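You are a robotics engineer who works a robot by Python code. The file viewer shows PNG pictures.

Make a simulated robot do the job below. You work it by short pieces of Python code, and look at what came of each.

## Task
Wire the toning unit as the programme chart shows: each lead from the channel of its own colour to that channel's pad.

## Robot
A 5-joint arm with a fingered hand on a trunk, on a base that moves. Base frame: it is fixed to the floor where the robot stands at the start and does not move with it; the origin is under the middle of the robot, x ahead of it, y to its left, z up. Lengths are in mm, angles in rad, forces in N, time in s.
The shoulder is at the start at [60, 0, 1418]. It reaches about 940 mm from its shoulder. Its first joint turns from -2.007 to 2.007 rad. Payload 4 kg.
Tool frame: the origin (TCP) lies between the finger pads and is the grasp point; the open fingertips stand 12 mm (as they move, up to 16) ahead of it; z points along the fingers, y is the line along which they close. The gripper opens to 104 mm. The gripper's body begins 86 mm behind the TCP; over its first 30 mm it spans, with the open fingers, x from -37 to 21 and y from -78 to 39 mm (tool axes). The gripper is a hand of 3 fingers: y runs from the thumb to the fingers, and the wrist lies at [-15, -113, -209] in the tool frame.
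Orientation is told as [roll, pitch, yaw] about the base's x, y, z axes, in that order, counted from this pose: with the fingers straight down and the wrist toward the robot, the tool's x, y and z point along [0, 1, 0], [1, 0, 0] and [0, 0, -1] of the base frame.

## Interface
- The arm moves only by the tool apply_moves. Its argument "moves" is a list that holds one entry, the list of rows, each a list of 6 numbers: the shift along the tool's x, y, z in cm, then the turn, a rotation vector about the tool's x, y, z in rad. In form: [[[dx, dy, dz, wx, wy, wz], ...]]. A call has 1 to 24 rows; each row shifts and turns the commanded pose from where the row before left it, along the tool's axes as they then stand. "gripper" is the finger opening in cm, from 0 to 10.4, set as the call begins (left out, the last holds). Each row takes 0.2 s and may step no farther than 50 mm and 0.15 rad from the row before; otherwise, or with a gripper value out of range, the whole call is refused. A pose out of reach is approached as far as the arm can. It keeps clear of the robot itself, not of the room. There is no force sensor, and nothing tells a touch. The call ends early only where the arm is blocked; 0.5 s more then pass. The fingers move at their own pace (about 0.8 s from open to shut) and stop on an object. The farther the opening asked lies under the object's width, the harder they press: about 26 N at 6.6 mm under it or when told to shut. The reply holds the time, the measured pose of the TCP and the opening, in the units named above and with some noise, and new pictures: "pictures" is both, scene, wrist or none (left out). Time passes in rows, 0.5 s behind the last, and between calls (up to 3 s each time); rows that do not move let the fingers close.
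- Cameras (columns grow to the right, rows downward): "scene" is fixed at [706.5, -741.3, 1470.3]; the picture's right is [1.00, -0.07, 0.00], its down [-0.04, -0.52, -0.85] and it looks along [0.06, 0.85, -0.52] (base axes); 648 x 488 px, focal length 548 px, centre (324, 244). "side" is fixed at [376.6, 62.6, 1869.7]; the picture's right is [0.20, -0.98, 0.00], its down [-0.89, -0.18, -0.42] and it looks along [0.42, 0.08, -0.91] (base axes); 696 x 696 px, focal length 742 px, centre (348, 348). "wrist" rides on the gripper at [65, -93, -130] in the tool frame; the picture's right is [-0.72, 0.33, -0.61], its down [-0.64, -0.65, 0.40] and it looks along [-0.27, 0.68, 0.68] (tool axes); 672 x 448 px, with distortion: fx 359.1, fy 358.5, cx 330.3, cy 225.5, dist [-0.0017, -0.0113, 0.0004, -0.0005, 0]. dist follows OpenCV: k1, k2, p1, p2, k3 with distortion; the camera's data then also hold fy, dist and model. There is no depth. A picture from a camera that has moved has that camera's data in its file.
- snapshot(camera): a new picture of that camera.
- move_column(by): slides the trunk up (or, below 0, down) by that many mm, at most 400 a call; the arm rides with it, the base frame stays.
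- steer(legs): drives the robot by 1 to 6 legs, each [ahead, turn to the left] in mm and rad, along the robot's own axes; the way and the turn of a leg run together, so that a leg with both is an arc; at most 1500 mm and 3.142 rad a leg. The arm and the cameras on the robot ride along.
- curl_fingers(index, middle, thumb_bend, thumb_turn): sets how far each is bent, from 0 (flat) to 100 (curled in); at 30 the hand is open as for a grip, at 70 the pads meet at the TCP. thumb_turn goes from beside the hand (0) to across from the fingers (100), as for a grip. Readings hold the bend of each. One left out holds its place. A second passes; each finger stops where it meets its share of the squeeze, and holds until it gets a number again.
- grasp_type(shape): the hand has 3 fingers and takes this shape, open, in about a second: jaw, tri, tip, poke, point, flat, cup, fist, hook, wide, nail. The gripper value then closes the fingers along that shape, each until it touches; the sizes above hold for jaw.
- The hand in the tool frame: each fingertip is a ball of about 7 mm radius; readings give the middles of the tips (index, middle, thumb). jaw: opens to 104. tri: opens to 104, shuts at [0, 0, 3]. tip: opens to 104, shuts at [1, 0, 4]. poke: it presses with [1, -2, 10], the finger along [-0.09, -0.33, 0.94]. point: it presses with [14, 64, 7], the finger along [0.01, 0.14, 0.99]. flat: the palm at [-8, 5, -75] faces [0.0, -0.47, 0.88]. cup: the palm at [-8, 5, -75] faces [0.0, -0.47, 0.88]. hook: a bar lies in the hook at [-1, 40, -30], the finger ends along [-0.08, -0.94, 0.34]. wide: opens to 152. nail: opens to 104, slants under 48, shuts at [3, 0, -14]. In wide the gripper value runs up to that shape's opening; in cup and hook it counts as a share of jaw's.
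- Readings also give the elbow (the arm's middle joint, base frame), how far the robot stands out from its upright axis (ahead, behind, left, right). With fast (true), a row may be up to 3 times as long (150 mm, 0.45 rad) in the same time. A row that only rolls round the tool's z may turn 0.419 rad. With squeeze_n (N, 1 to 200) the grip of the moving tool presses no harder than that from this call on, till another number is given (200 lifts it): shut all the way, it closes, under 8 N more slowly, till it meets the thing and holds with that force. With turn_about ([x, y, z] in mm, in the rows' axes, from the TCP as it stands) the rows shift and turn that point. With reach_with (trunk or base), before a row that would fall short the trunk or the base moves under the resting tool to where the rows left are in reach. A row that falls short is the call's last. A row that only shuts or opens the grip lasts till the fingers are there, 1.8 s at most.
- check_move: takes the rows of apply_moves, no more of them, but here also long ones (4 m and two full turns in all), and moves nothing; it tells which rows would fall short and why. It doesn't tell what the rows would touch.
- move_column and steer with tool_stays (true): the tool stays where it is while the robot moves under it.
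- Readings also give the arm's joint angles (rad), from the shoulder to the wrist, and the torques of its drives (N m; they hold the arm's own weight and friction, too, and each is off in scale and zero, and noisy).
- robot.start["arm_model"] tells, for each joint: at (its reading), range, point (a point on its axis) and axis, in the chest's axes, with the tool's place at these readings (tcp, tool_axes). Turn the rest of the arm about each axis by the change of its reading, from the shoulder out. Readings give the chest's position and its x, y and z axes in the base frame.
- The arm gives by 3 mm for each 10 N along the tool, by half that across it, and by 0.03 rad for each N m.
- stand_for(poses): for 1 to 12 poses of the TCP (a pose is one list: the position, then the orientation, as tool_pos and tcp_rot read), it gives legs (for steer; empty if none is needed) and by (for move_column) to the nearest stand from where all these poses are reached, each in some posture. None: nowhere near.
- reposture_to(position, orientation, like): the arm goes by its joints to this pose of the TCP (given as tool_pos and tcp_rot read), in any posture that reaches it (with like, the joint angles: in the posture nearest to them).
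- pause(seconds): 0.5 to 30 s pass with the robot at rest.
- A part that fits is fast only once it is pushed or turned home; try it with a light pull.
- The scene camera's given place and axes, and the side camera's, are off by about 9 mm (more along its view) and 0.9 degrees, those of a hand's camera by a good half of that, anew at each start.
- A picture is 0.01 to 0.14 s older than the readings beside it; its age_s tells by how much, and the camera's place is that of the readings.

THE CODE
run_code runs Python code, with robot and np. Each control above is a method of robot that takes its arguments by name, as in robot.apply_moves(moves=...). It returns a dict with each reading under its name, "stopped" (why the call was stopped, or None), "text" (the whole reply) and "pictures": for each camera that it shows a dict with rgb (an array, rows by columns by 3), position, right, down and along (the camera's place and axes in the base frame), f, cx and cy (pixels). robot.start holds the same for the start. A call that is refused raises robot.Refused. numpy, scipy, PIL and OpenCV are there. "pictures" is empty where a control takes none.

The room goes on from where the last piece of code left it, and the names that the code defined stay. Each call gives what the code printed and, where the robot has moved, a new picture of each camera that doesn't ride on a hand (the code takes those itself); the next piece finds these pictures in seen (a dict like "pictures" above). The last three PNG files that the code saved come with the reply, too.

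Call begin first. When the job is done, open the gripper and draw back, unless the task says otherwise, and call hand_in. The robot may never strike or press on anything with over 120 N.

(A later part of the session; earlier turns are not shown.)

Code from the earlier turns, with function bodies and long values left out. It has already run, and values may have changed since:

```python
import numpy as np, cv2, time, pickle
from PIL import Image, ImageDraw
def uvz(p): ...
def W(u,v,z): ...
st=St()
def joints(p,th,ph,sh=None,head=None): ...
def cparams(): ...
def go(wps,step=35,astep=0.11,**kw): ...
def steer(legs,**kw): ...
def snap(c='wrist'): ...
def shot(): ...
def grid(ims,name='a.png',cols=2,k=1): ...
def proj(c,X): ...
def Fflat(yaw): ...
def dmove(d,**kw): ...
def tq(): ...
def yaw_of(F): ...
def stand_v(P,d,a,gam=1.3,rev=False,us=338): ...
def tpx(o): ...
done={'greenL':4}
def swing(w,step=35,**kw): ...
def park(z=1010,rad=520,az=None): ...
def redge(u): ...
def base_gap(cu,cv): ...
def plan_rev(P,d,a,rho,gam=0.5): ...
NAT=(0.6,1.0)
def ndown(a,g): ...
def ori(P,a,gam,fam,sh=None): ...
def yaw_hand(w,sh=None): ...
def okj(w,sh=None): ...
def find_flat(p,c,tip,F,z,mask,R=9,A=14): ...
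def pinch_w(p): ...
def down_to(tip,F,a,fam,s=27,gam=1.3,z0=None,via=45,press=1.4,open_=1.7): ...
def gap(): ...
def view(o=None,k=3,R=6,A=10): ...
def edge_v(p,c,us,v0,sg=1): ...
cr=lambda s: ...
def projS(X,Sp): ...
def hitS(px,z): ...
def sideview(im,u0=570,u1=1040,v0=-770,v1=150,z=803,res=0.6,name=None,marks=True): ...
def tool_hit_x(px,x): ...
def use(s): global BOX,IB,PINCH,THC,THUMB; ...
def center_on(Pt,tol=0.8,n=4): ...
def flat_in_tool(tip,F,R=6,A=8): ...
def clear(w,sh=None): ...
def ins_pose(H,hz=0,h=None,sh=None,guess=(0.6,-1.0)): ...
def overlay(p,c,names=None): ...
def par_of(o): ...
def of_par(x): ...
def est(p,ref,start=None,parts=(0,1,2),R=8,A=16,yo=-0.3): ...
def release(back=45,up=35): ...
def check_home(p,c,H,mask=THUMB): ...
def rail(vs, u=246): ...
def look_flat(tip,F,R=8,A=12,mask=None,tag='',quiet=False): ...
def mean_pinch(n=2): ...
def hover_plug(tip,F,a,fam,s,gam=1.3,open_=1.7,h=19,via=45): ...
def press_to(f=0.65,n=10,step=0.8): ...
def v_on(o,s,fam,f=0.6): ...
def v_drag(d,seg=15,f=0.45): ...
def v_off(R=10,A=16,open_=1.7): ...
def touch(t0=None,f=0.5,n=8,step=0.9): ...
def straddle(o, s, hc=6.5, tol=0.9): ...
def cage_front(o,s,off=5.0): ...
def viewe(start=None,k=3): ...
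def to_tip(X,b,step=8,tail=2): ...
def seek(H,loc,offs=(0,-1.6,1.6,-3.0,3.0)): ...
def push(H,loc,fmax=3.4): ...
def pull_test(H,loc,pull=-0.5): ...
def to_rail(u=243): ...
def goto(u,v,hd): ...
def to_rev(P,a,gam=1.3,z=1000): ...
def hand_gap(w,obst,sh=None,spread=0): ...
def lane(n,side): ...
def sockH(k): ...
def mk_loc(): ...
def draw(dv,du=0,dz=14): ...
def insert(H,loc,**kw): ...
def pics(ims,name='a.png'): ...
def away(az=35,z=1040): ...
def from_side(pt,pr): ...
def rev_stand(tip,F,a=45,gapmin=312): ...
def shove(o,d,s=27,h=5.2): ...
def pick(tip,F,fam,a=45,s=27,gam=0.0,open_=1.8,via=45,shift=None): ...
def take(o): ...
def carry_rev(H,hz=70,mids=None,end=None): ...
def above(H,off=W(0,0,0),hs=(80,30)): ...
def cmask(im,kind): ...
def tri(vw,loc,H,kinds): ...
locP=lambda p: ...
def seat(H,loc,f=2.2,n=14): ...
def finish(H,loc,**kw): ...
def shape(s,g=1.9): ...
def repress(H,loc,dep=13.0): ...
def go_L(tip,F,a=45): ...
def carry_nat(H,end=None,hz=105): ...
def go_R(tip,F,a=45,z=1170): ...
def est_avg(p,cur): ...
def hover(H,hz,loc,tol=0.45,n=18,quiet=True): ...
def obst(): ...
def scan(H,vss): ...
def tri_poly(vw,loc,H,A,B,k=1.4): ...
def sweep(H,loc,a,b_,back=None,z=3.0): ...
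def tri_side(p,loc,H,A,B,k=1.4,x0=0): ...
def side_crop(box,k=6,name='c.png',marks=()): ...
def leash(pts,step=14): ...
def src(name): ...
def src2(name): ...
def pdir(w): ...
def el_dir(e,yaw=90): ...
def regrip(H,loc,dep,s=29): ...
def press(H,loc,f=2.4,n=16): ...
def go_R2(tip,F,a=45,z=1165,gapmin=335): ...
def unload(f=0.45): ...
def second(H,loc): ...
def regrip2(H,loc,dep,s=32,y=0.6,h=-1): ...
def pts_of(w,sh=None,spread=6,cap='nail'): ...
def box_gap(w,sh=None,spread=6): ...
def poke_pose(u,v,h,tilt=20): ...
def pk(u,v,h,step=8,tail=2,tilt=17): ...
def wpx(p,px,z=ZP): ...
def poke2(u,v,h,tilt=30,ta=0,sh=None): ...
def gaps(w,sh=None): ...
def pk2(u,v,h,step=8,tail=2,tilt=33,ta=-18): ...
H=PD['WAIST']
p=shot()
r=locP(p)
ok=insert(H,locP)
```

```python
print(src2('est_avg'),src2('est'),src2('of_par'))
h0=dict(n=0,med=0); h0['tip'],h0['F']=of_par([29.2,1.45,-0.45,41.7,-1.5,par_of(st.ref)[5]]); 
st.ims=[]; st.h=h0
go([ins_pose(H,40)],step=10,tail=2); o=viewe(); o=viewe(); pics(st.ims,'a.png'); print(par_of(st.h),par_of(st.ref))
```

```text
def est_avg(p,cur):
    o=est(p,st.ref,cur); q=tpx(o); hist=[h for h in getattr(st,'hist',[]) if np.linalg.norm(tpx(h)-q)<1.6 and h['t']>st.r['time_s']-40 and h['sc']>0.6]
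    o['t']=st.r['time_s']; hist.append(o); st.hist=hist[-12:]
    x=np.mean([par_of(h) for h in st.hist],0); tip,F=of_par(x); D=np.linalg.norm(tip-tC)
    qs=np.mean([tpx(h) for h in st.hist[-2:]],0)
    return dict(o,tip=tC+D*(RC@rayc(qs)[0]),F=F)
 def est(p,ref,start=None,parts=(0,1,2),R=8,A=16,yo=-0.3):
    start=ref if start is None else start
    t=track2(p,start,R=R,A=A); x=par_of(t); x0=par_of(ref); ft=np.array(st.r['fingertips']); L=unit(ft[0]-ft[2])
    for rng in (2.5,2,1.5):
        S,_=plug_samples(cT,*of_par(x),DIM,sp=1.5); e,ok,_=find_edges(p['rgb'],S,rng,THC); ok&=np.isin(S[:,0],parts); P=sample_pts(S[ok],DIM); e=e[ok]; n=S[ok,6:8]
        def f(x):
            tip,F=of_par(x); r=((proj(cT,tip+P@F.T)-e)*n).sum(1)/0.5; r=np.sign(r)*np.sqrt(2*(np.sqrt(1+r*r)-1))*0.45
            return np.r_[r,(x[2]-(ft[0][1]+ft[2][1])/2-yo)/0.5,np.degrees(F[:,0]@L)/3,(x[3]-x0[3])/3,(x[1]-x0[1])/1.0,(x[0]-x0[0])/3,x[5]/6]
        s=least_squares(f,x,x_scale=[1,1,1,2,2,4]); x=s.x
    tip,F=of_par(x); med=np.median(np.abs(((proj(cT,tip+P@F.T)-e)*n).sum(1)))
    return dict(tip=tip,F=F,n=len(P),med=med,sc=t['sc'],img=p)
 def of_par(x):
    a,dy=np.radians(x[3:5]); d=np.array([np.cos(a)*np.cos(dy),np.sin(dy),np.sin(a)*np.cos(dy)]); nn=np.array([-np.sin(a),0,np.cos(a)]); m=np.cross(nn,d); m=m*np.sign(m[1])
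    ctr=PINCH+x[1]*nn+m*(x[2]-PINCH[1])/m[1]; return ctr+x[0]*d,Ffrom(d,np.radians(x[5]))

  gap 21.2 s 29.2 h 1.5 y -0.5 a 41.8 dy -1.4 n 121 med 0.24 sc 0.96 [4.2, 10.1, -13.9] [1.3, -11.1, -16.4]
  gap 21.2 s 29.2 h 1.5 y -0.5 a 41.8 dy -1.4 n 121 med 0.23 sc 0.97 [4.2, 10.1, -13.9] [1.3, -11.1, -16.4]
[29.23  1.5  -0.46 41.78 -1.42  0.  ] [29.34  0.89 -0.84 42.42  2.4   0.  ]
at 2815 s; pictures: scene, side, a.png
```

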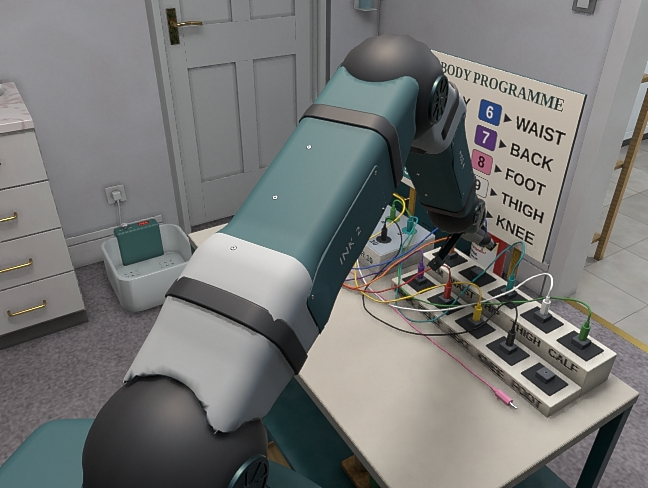

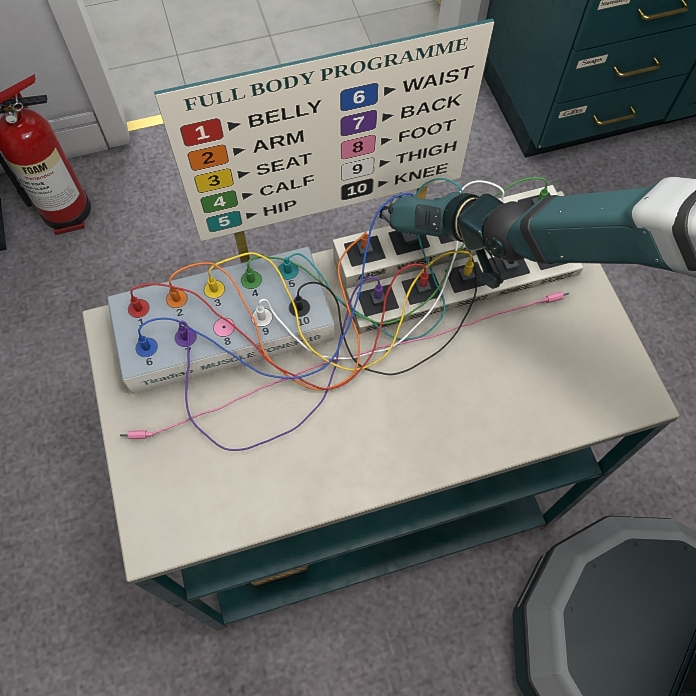

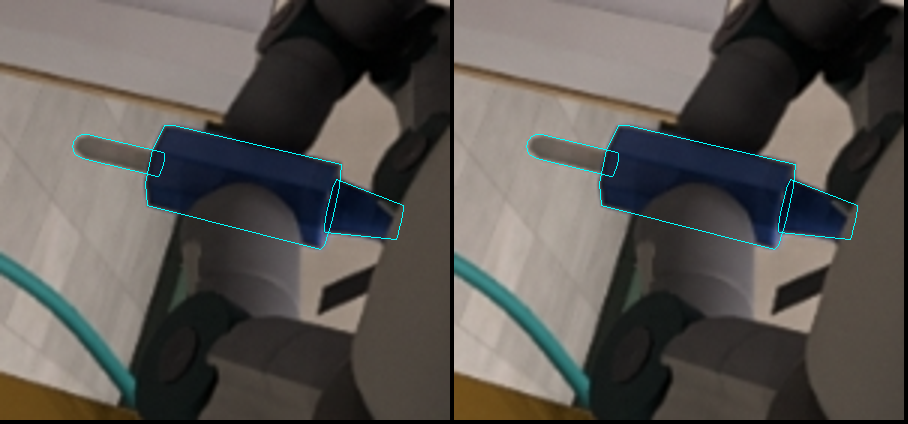

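```python
_est_avg=est_avg; hfix=dict(st.h)
def insert_fixed(H,loc):
    global est_avg
    hfix=dict(st.h); est_avg=lambda p,cur: dict(hfix,sc=1.0,med=0.2)
    try: return insert(H,loc)
    finally: est_avg=_est_avg
ok=insert_fixed(H,locP); print(ok); pics(st.ims,'a.png')
Image.fromarray(shot()['rgb']).resize((1344,896),Image.BICUBIC).save('b.png')
```

```text
hover 1.9 1.8 0.8 0.7 0.3 err [0.1 0.2 0.4] n137 tilt 0.2 s 29.2 h 1.5 y -0.5 a 41.8 dy -1.4 n 121 med 0.20 sc 1.00
off 0.0: depth 3.0 force 0.03 slip [0.  0.1 0.3] steps 4
push 3.3/0.3 3.7/0.3 6.2/0.1 5.7/0.5 6.8/1.4 8.2/0.3 8.4/0.7 8.7/0.9 9.1/0.9 9.7/1.2 10.2/1.3 10.3/1.6 11.5/1.8 11.6/2.1 13.5/1.5 14.2/1.4 15.5/1.6 15.5/1.5 15.6/1.9 15.8/2.4 slip [ 0.3 -0.3  1.2] xy [-0.3  0.2]
pull -0.51 hand depth 15.0 141
seat 14.9/0.8 14.8/0.9 15.0/1.4 15.0/1.5 15.1/1.8 15.1/1.9 15.5/2.0 15.6/2.6 left 0.38
depth 14.1 tilt 0.4 n 61 med 0.07
True
at 2850 s; pictures: scene, side, a.png, b.png
```

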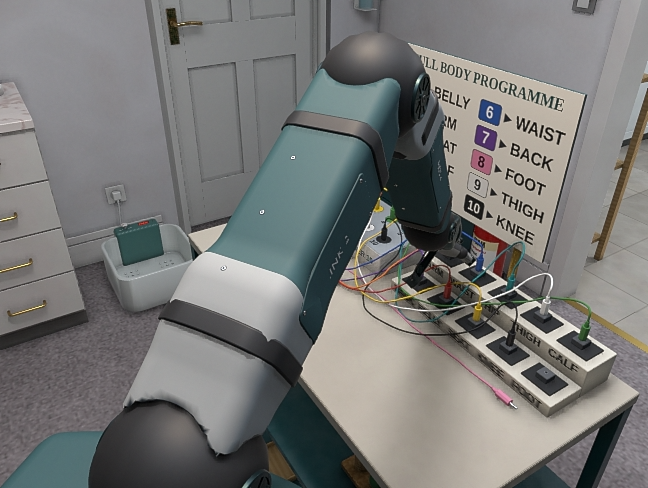

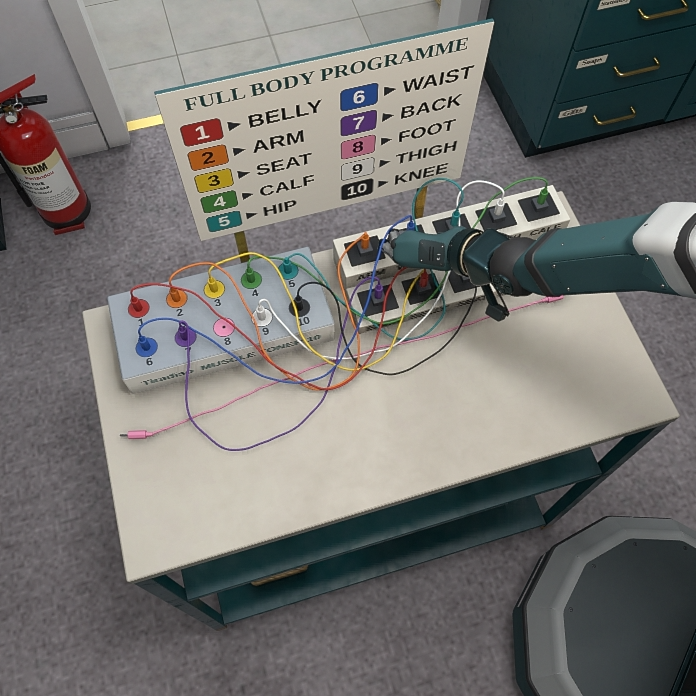

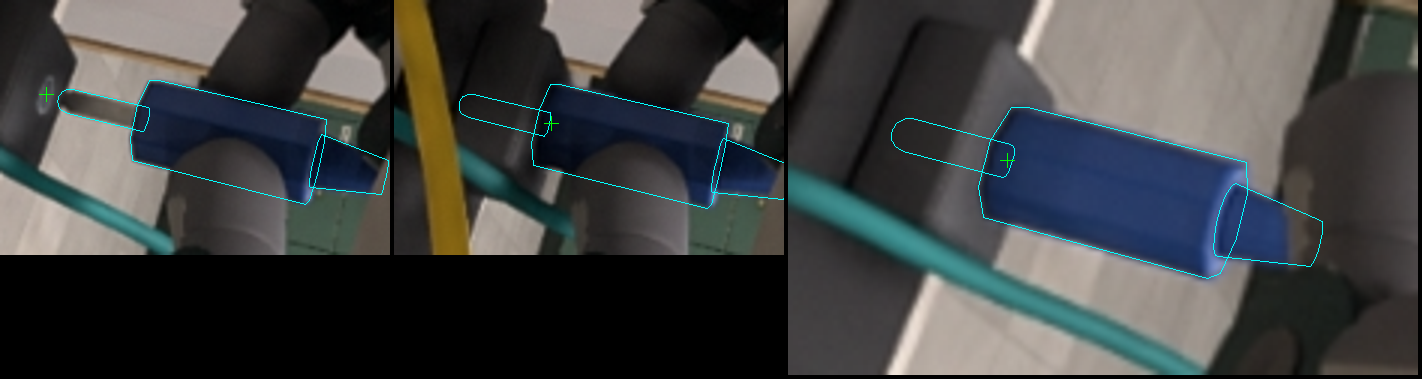

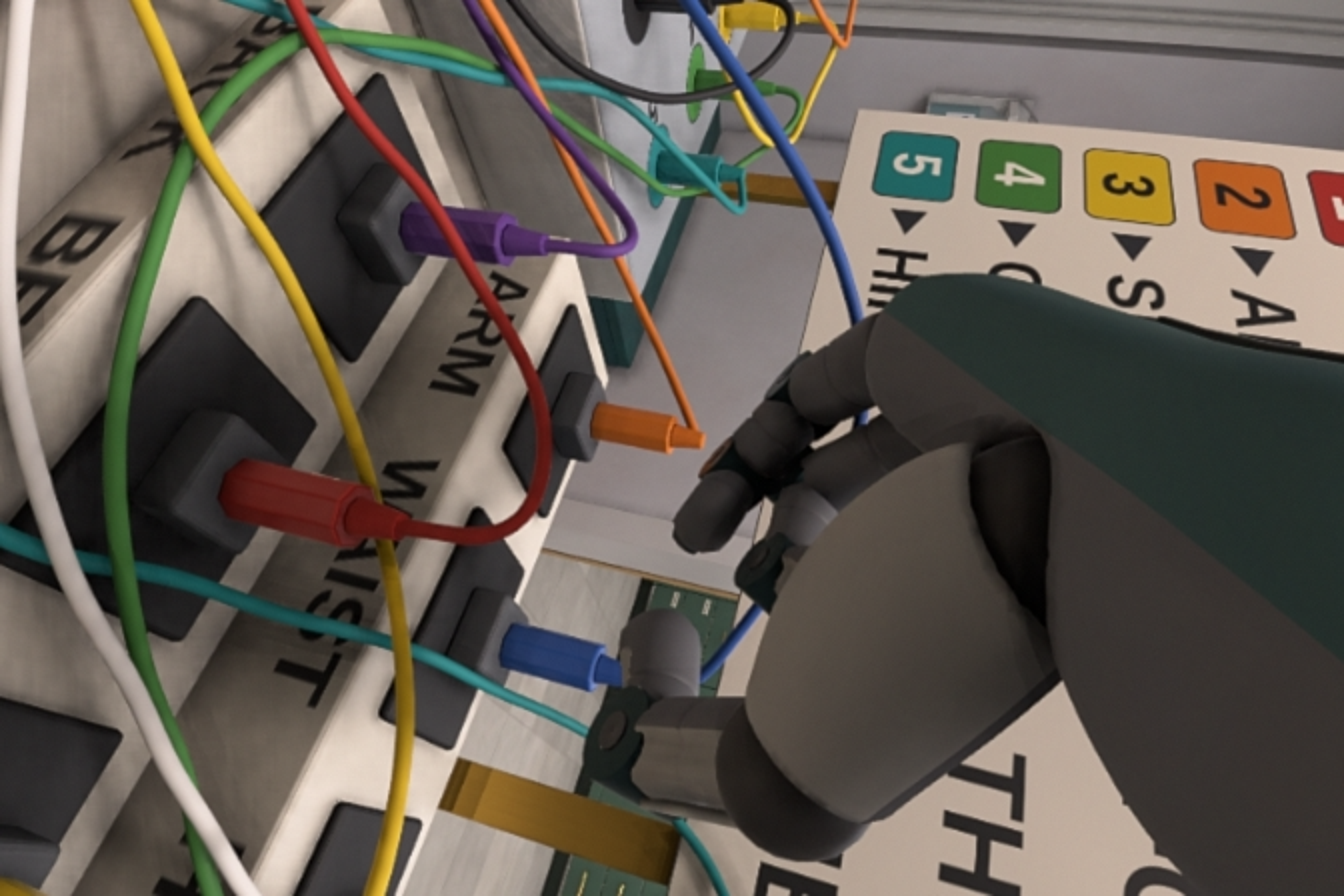

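```python
done['blueR']='WAIST'; ims=[]
for d in (W(-20,-18,3),W(-25,-25,3)):
    dmove(d,step=5,tail=3); ims.append(shot()['rgb'])
grid(ims,'a.png',k=1.4); side_crop((320,170,520,340),k=6,name='b.png')
```

```text
at 2854 s; pictures: scene, side, a.png, b.png
```

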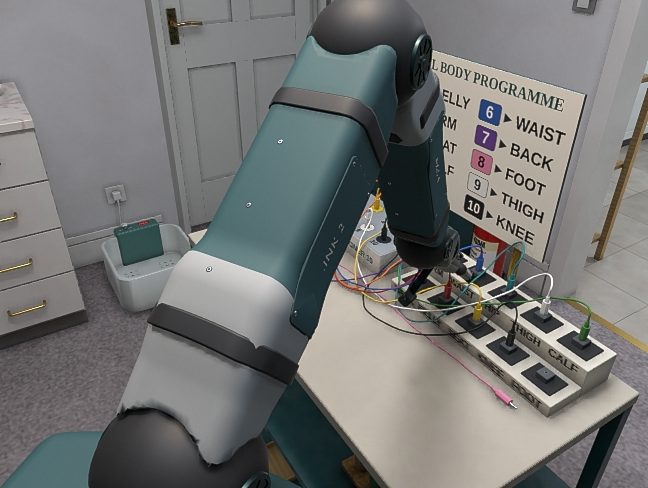

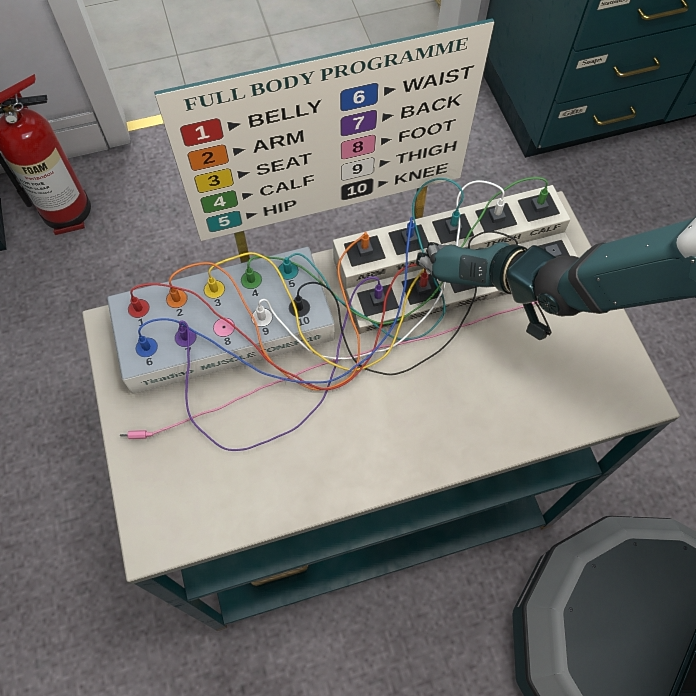

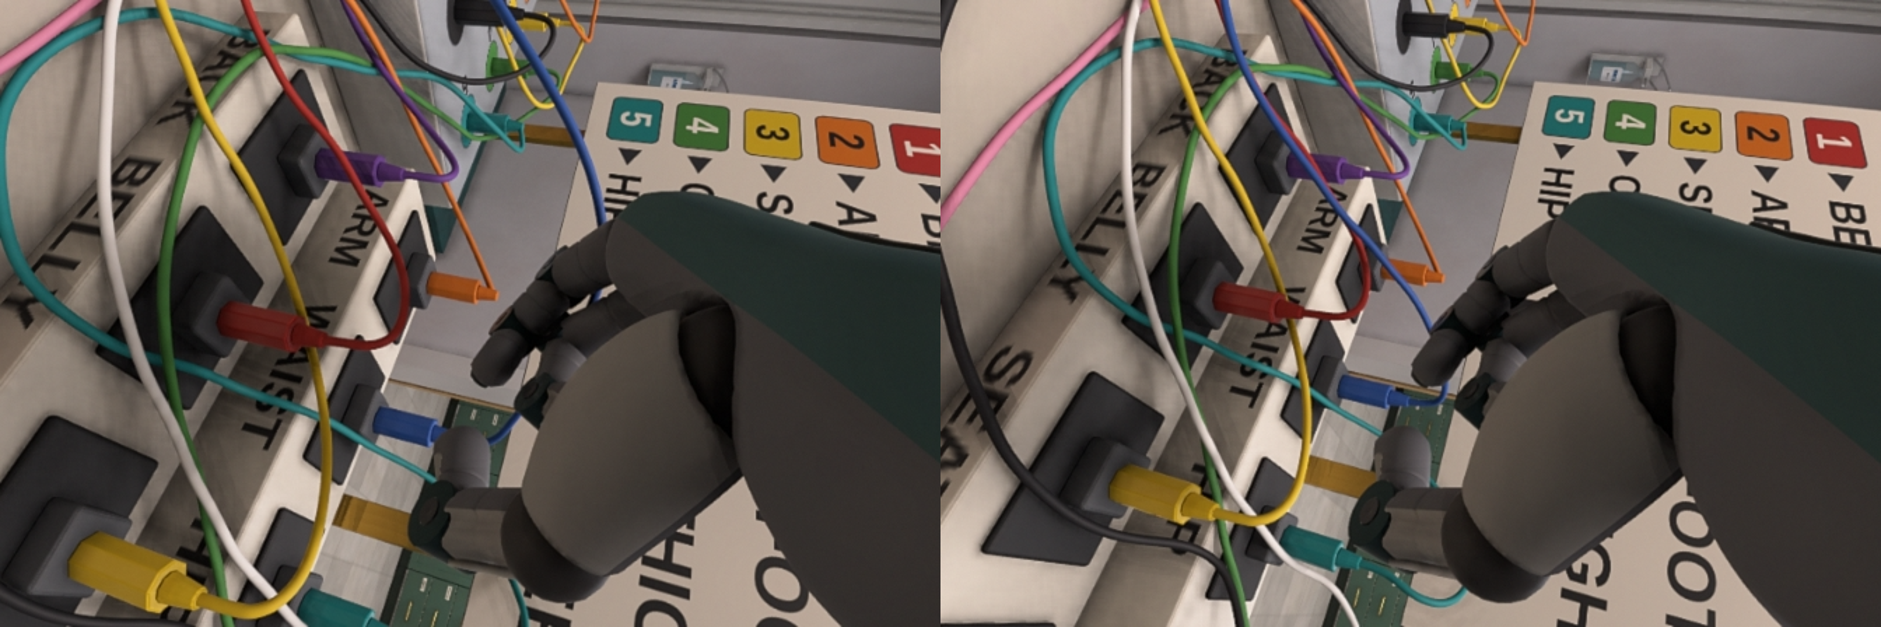

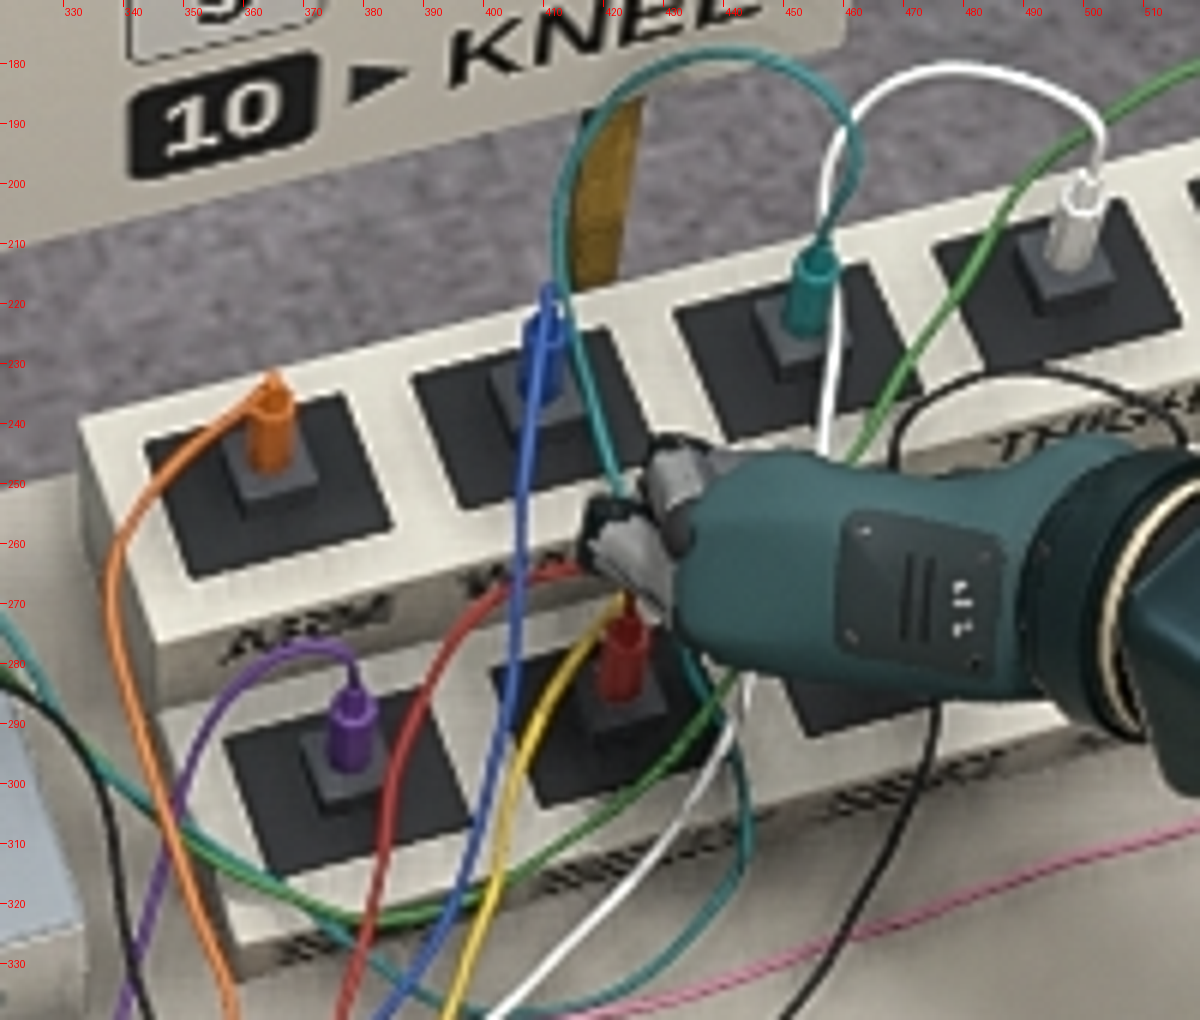

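```python
dmove(W(-20,0,40),step=12); away(az=25)
side_crop((100,395,230,470),k=9,name='b.png')
im=snap('side'); sideview(im,u0=540,u1=1040,v0=-790,v1=160,res=0.6,name='a.png')
```

```text
at 2859 s; pictures: scene, side, b.png, a.png
```

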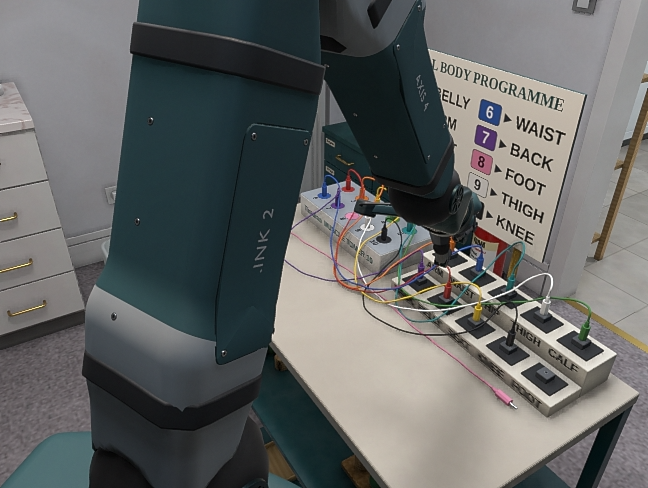

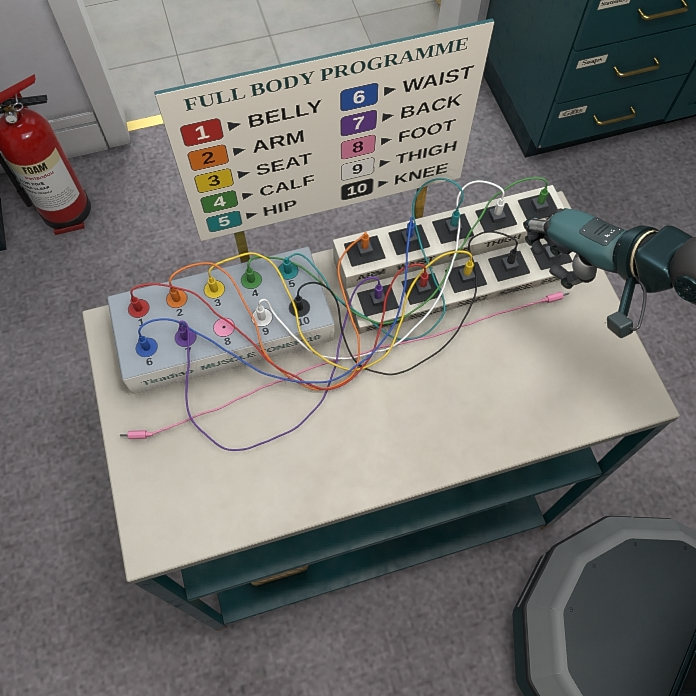

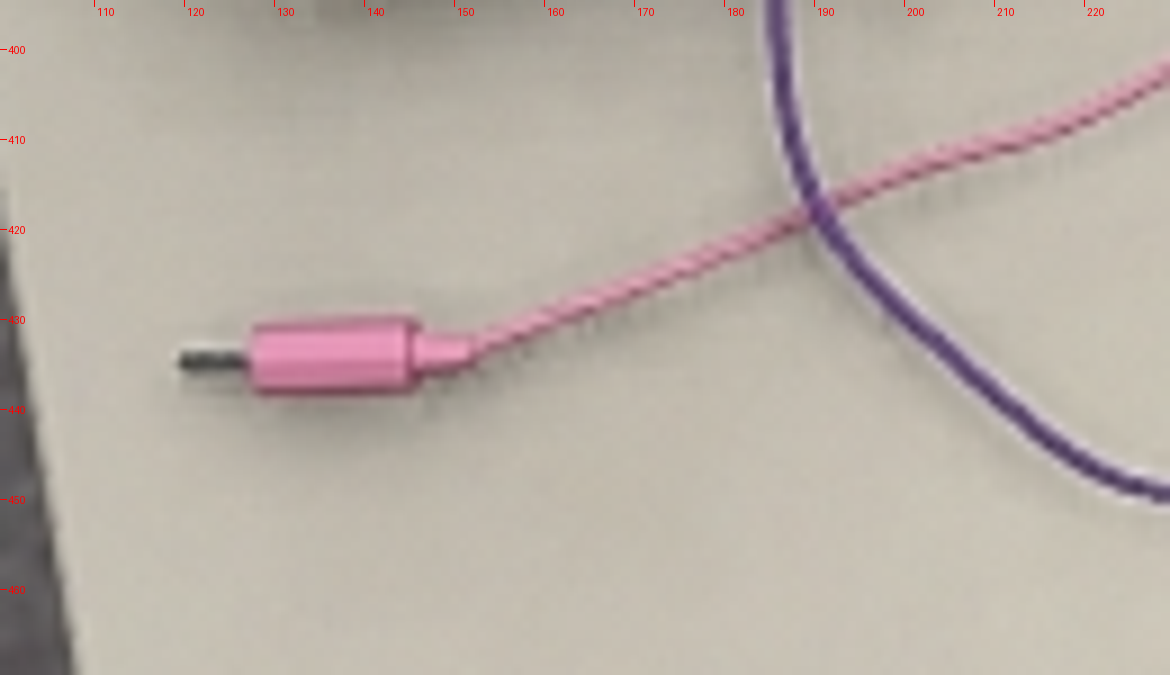

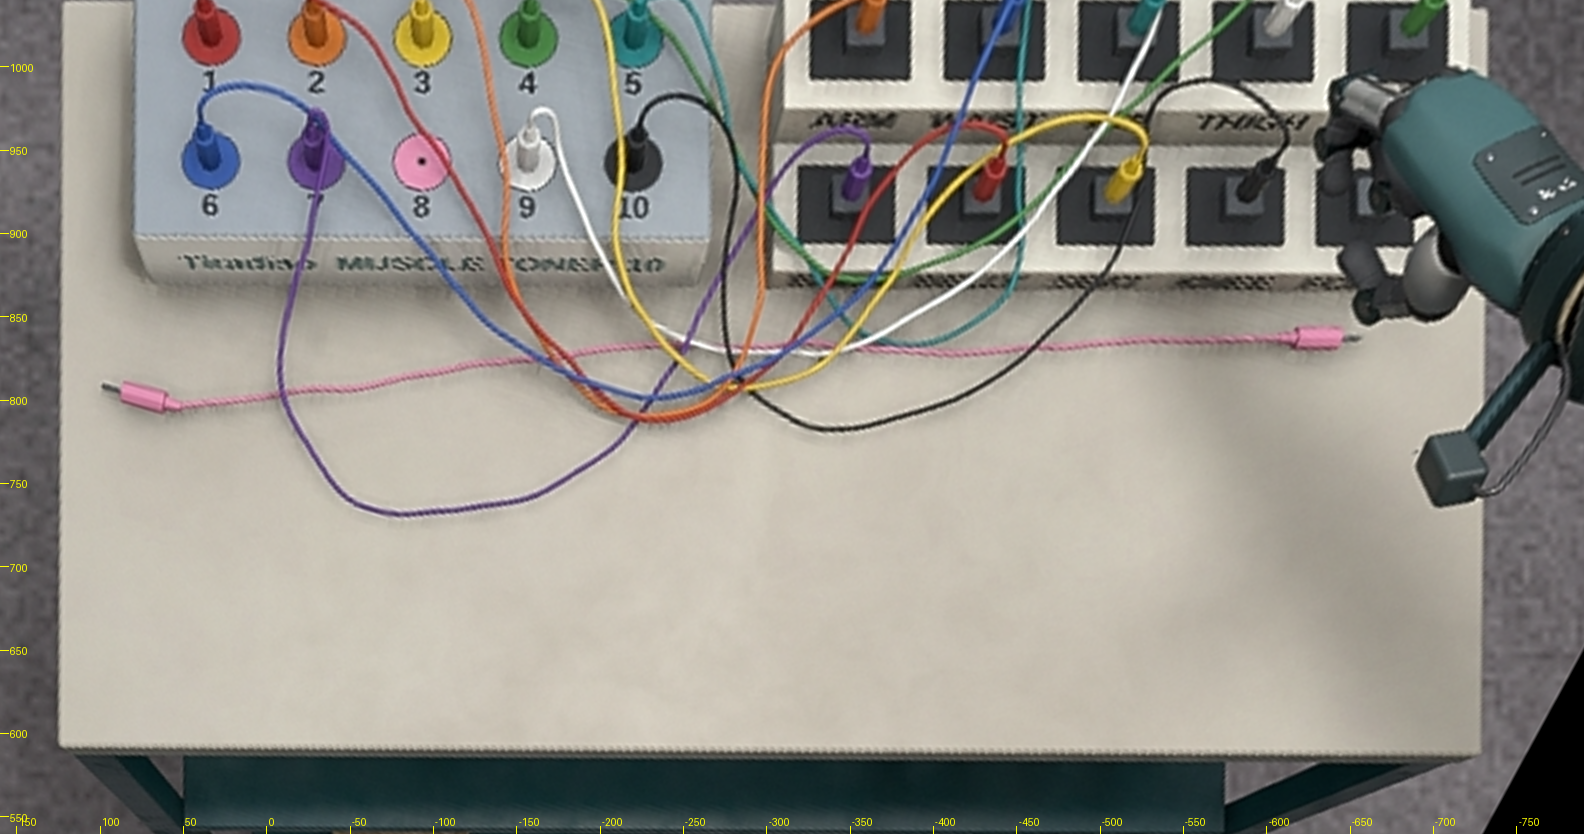

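```python
tip,F=from_side((119.3,434.8),(152,433.6)); print(uvz(tip),np.degrees(yaw_of(F)))
F2=Fflat(yaw_of(F)+np.radians(9))
vs=stand_v(tip-27*F2[:,0],F2[:,0],45,0.5,us=245); sh=W(245,vs,1160); w=ori(tip-29*F[:,0]+[0,0,1],45,1.3,NAT,sh=sh); print(vs,box_gap(w,sh),joints(*w,sh=sh)['D'],hand_gap(w,obst(),sh,6))
go_L(tip,F2)
ok=(not st.bad) and pick(tip,F,NAT,s=28); print(ok); pics(st.ims,'a.png')
```

```text
[807.47  98.71 806.1 ] 75.18198206389324
-399.7896502054932 (16.0, 'unit', 6, array([839.,  48., 827.])) 588.0444775646511 (59.0, 'blueL', 6)
vs -400
base [ 244.22 -803.09 1144.5 ] head 89.8 []
base [ 245.62 -453.78 1144.5 ] head 89.6 []
True
skew -9.2 ok True
seen [809.4  99.2] yaw 75.2 s 33.1 h 19.7 y 13.6 a 45.1 dy 9.7 n 107 med 0.20 sc 0.75
touch 2.4/-0.04 1.8/0.06 1.6/0.38 1.4/0.56 2.3/0.93
down [807.4  98.8] yaw 72.9 s 26.8 h 2.2 y -2.6 a 45.2 dy 11.5 n 113 med 0.29 sc 0.78
  gap 23.7 s 26.8 h 1.3 y -1.5 a 42.7 dy 6.5 n 111 med 0.35 sc 0.88 [2.5, 10.0, -13.7] [2.1, -13.7, -14.9]
  gap 21.5 s 27.3 h 1.6 y -1.1 a 39.9 dy -0.9 n 118 med 0.29 sc 0.93 [4.8, 9.8, -12.6] [2.3, -11.7, -16.3]
True
at 2886 s; pictures: scene, side, a.png
```

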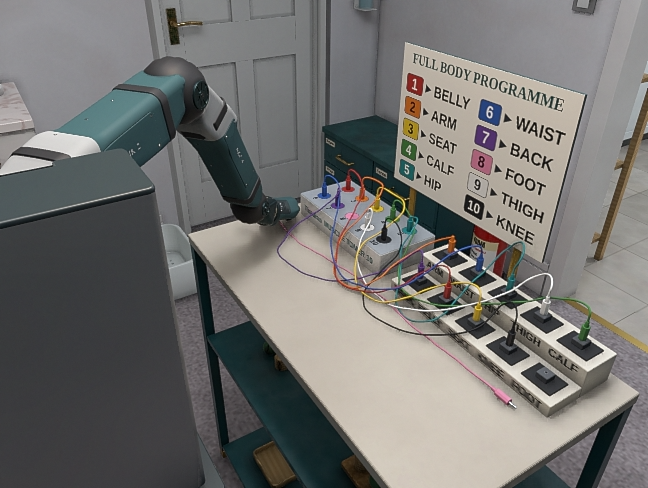

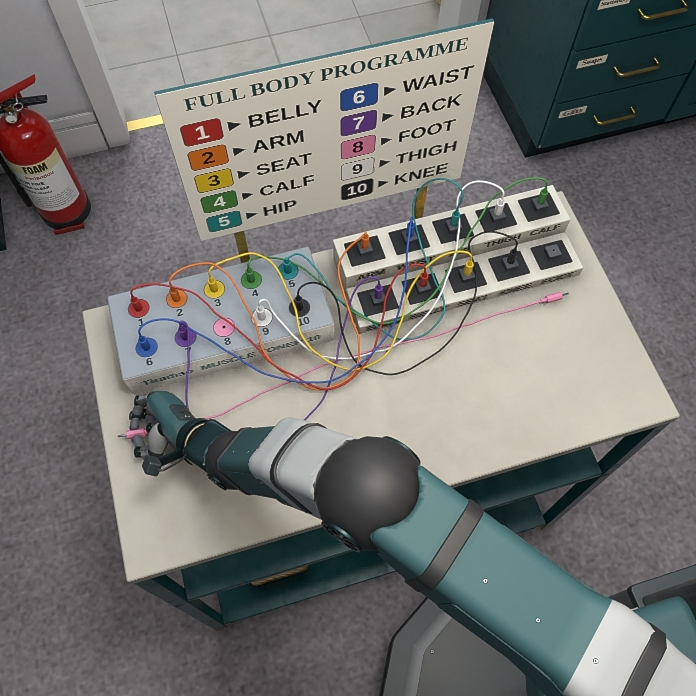

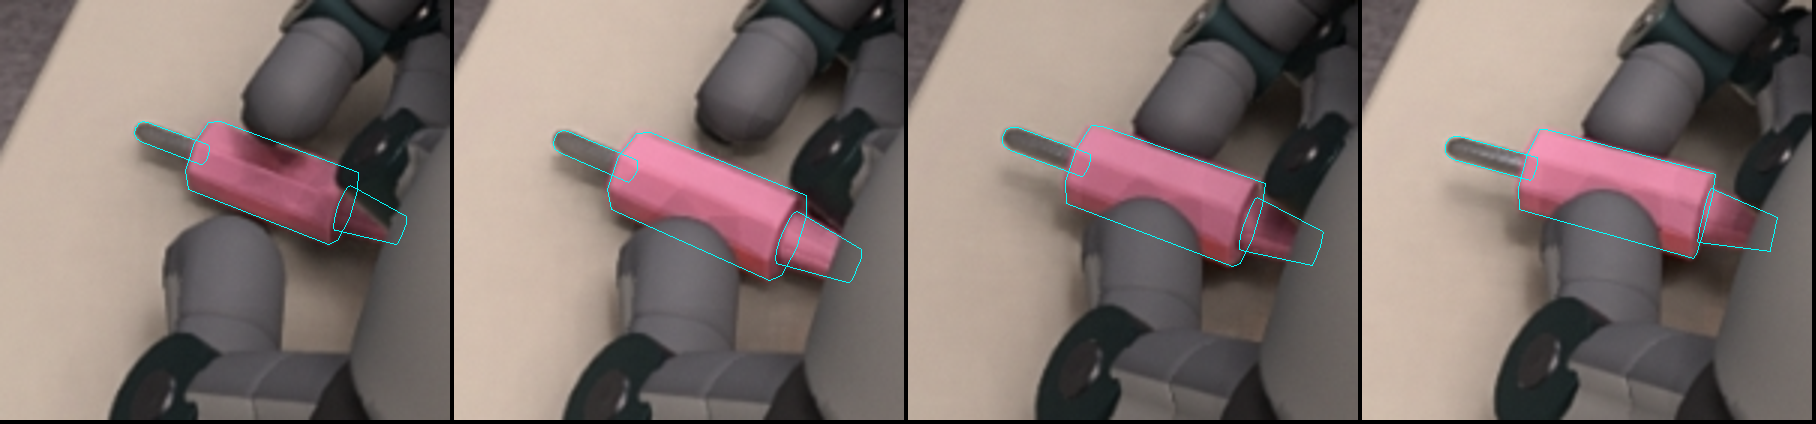

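```python
st.ims=[]; ims=[]
_,th,ph,_=cparams()
go([(st.cp+W(-15,12,35),th,ph),(st.cp+W(-100,75,100),th-0.05,ph+0.03)],step=10,tail=1)
o=viewe(); print(uvz(st.cp),pdir((st.cp,)+tuple(cparams()[1:3]))); t0=tq()
for i in range(3):
    steer([[70,0]]); ims.append(snap('side')['rgb'][250:520,90:520]); print((tq()-t0).round(1))
o=viewe(); print(uvz(st.cp))
grid(ims,'a.png',cols=2,k=2.1)
```

```text
gap 21.8 s 27.5 h 1.4 y -1.5 a 41.1 dy 2.5 n 115 med 0.22 sc 0.85 [3.3, 9.2, -14.8] [3.0, -12.6, -14.6]
[701.73 155.56 903.82] [-0.01  0.99  0.12]
base [ 246.3  -383.29 1159.5 ] head 89.6 []
[ 0.7  0.8 -0.6 -0.  -0. ]
base [ 248.07 -315.65 1159.1 ] head 89.6 []
[ 0.8  0.8 -0.6 -0.1  0. ]
base [ 247.45 -241.86 1159.5 ] head 89.7 []
[ 2.3  0.4 -0.3  0.1 -0.1]
  gap 21.8 s 27.2 h 1.0 y -1.7 a 40.3 dy 2.0 n 110 med 0.17 sc 0.82 [3.3, 9.2, -14.8] [3.0, -12.6, -14.6]
[700.42 369.33 900.8 ]
at 2893 s; pictures: scene, side, a.png
```

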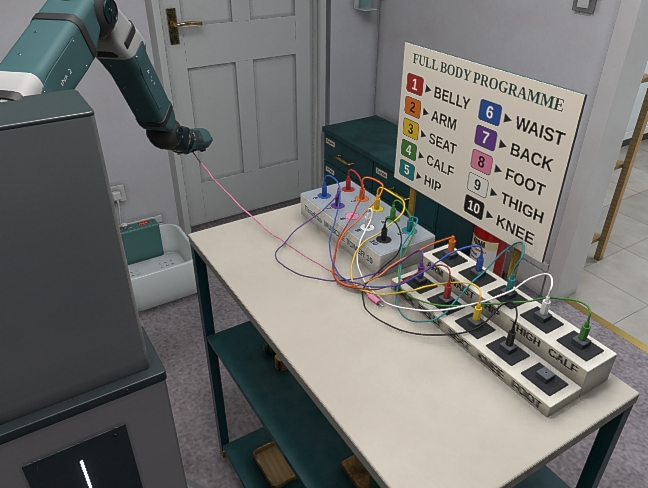

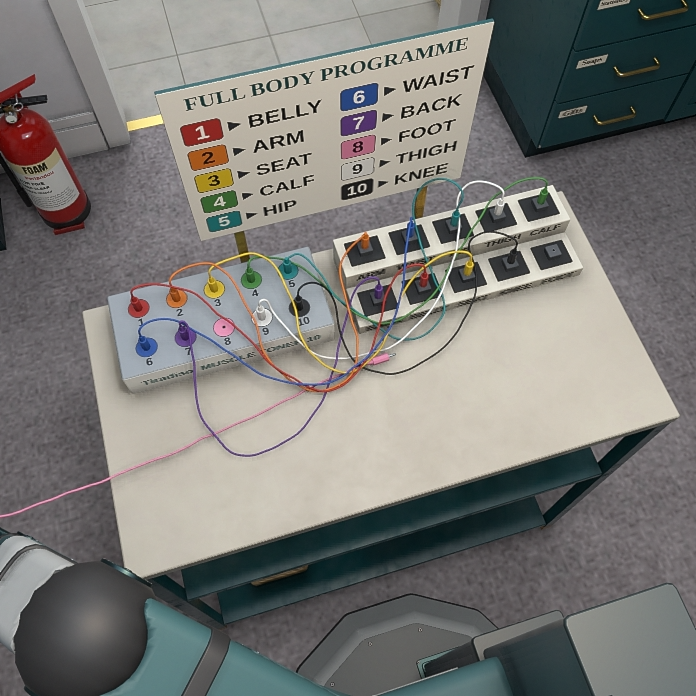

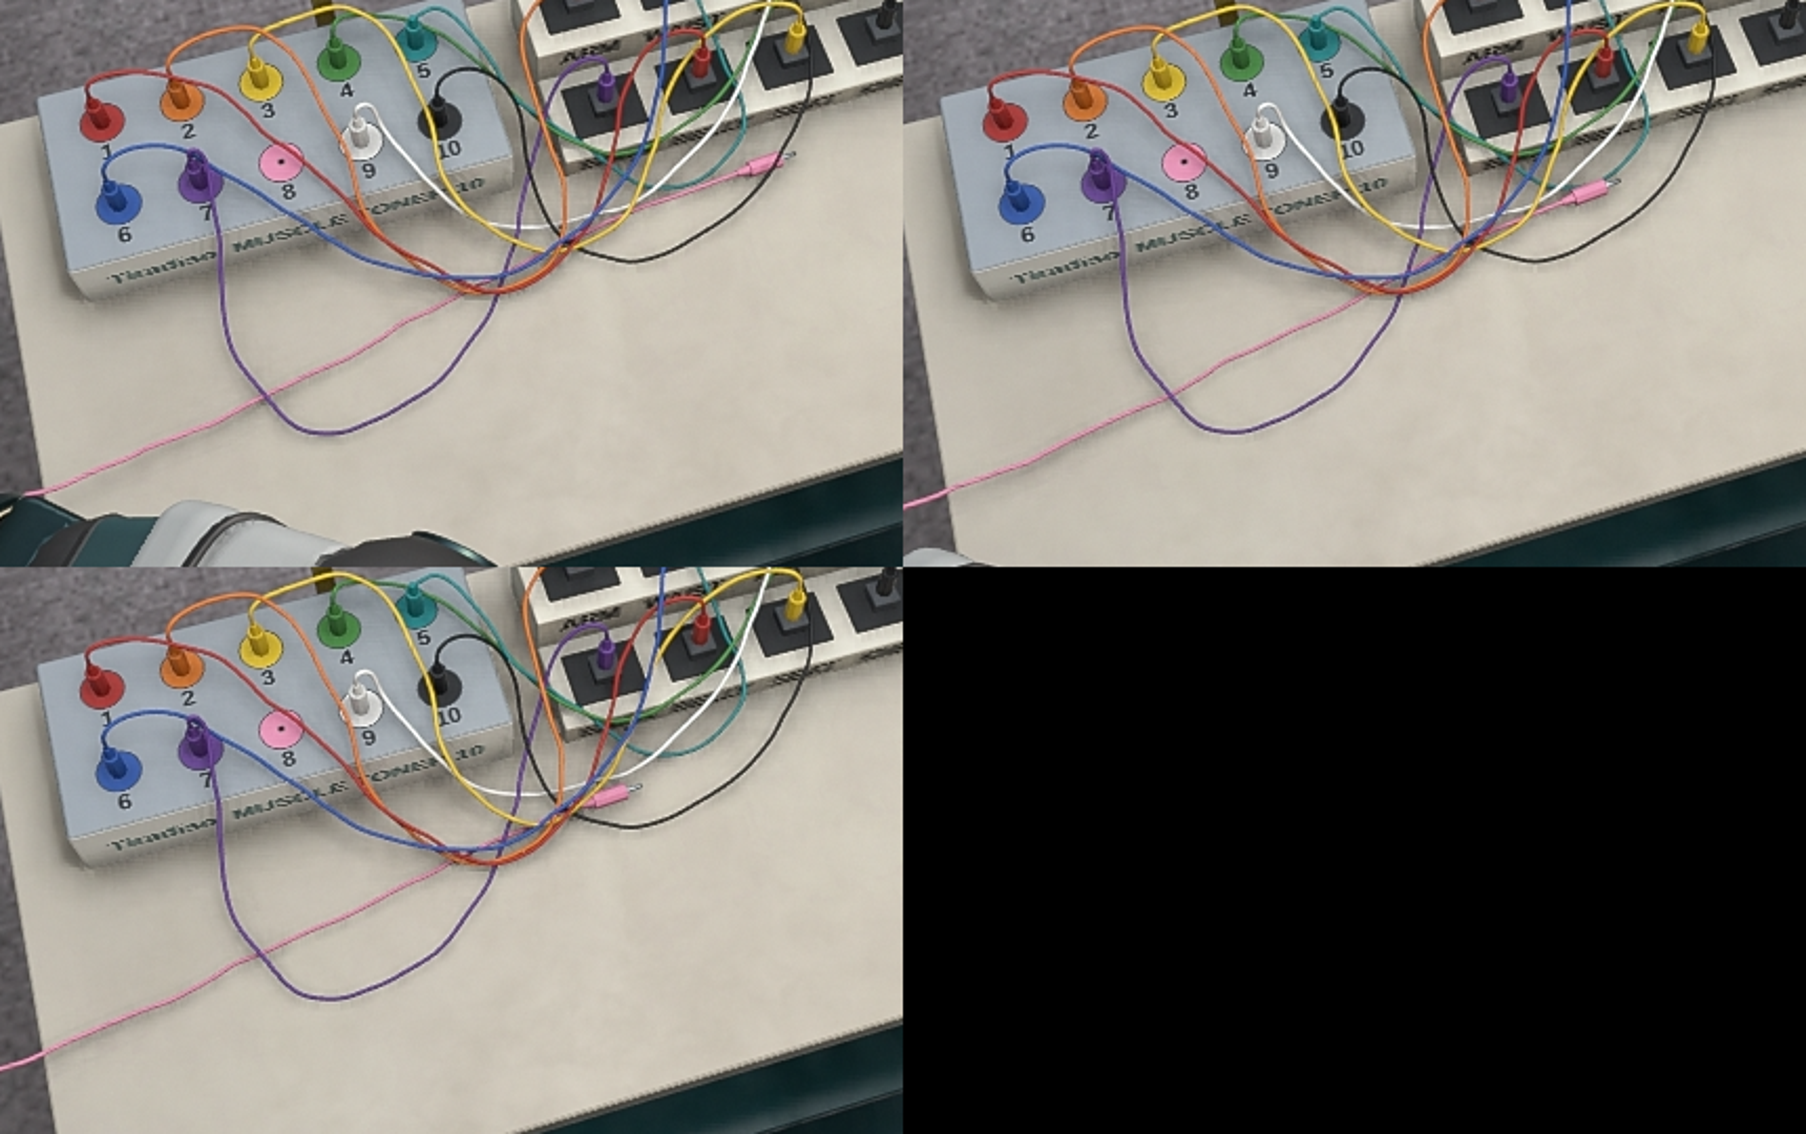

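```python
st.ims=[]; ims=[]
for i in range(4):
    dmove(W(-17,24,0),step=5,tail=2); ims.append(snap('side')['rgb'][250:520,90:520]); o=viewe()
    if o['sc']<0.7 or abs(par_of(o)[0]-27.3)>1.5 or par_of(o)[1]>2.6: break
print(uvz(st.cp),joints(st.cp,*cparams()[1:3])['D'])
grid(ims,'a.png',cols=2,k=2.1)
```

```text
gap 21.4 s 27.3 h 1.1 y -1.6 a 37.8 dy 0.3 n 112 med 0.20 sc 0.84 [3.3, 9.2, -14.8] [2.9, -12.2, -16.3]
  gap 22.2 s 27.0 h 1.3 y -1.9 a 38.3 dy -0.6 n 112 med 0.29 sc 0.85 [3.3, 9.2, -14.8] [1.5, -13.0, -15.2]
  gap 22.2 s 27.3 h 1.0 y -1.9 a 37.3 dy 0.2 n 108 med 0.22 sc 0.84 [3.3, 9.2, -14.8] [1.5, -13.0, -15.2]
  gap 22.6 s 27.2 h 1.1 y -1.9 a 38.9 dy 1.2 n 115 med 0.19 sc 0.85 [3.3, 9.2, -14.8] [3.2, -13.4, -14.8]
[632.42 465.33 900.8 ] 570.1451838110645
at 2901 s; pictures: scene, side, a.png
```

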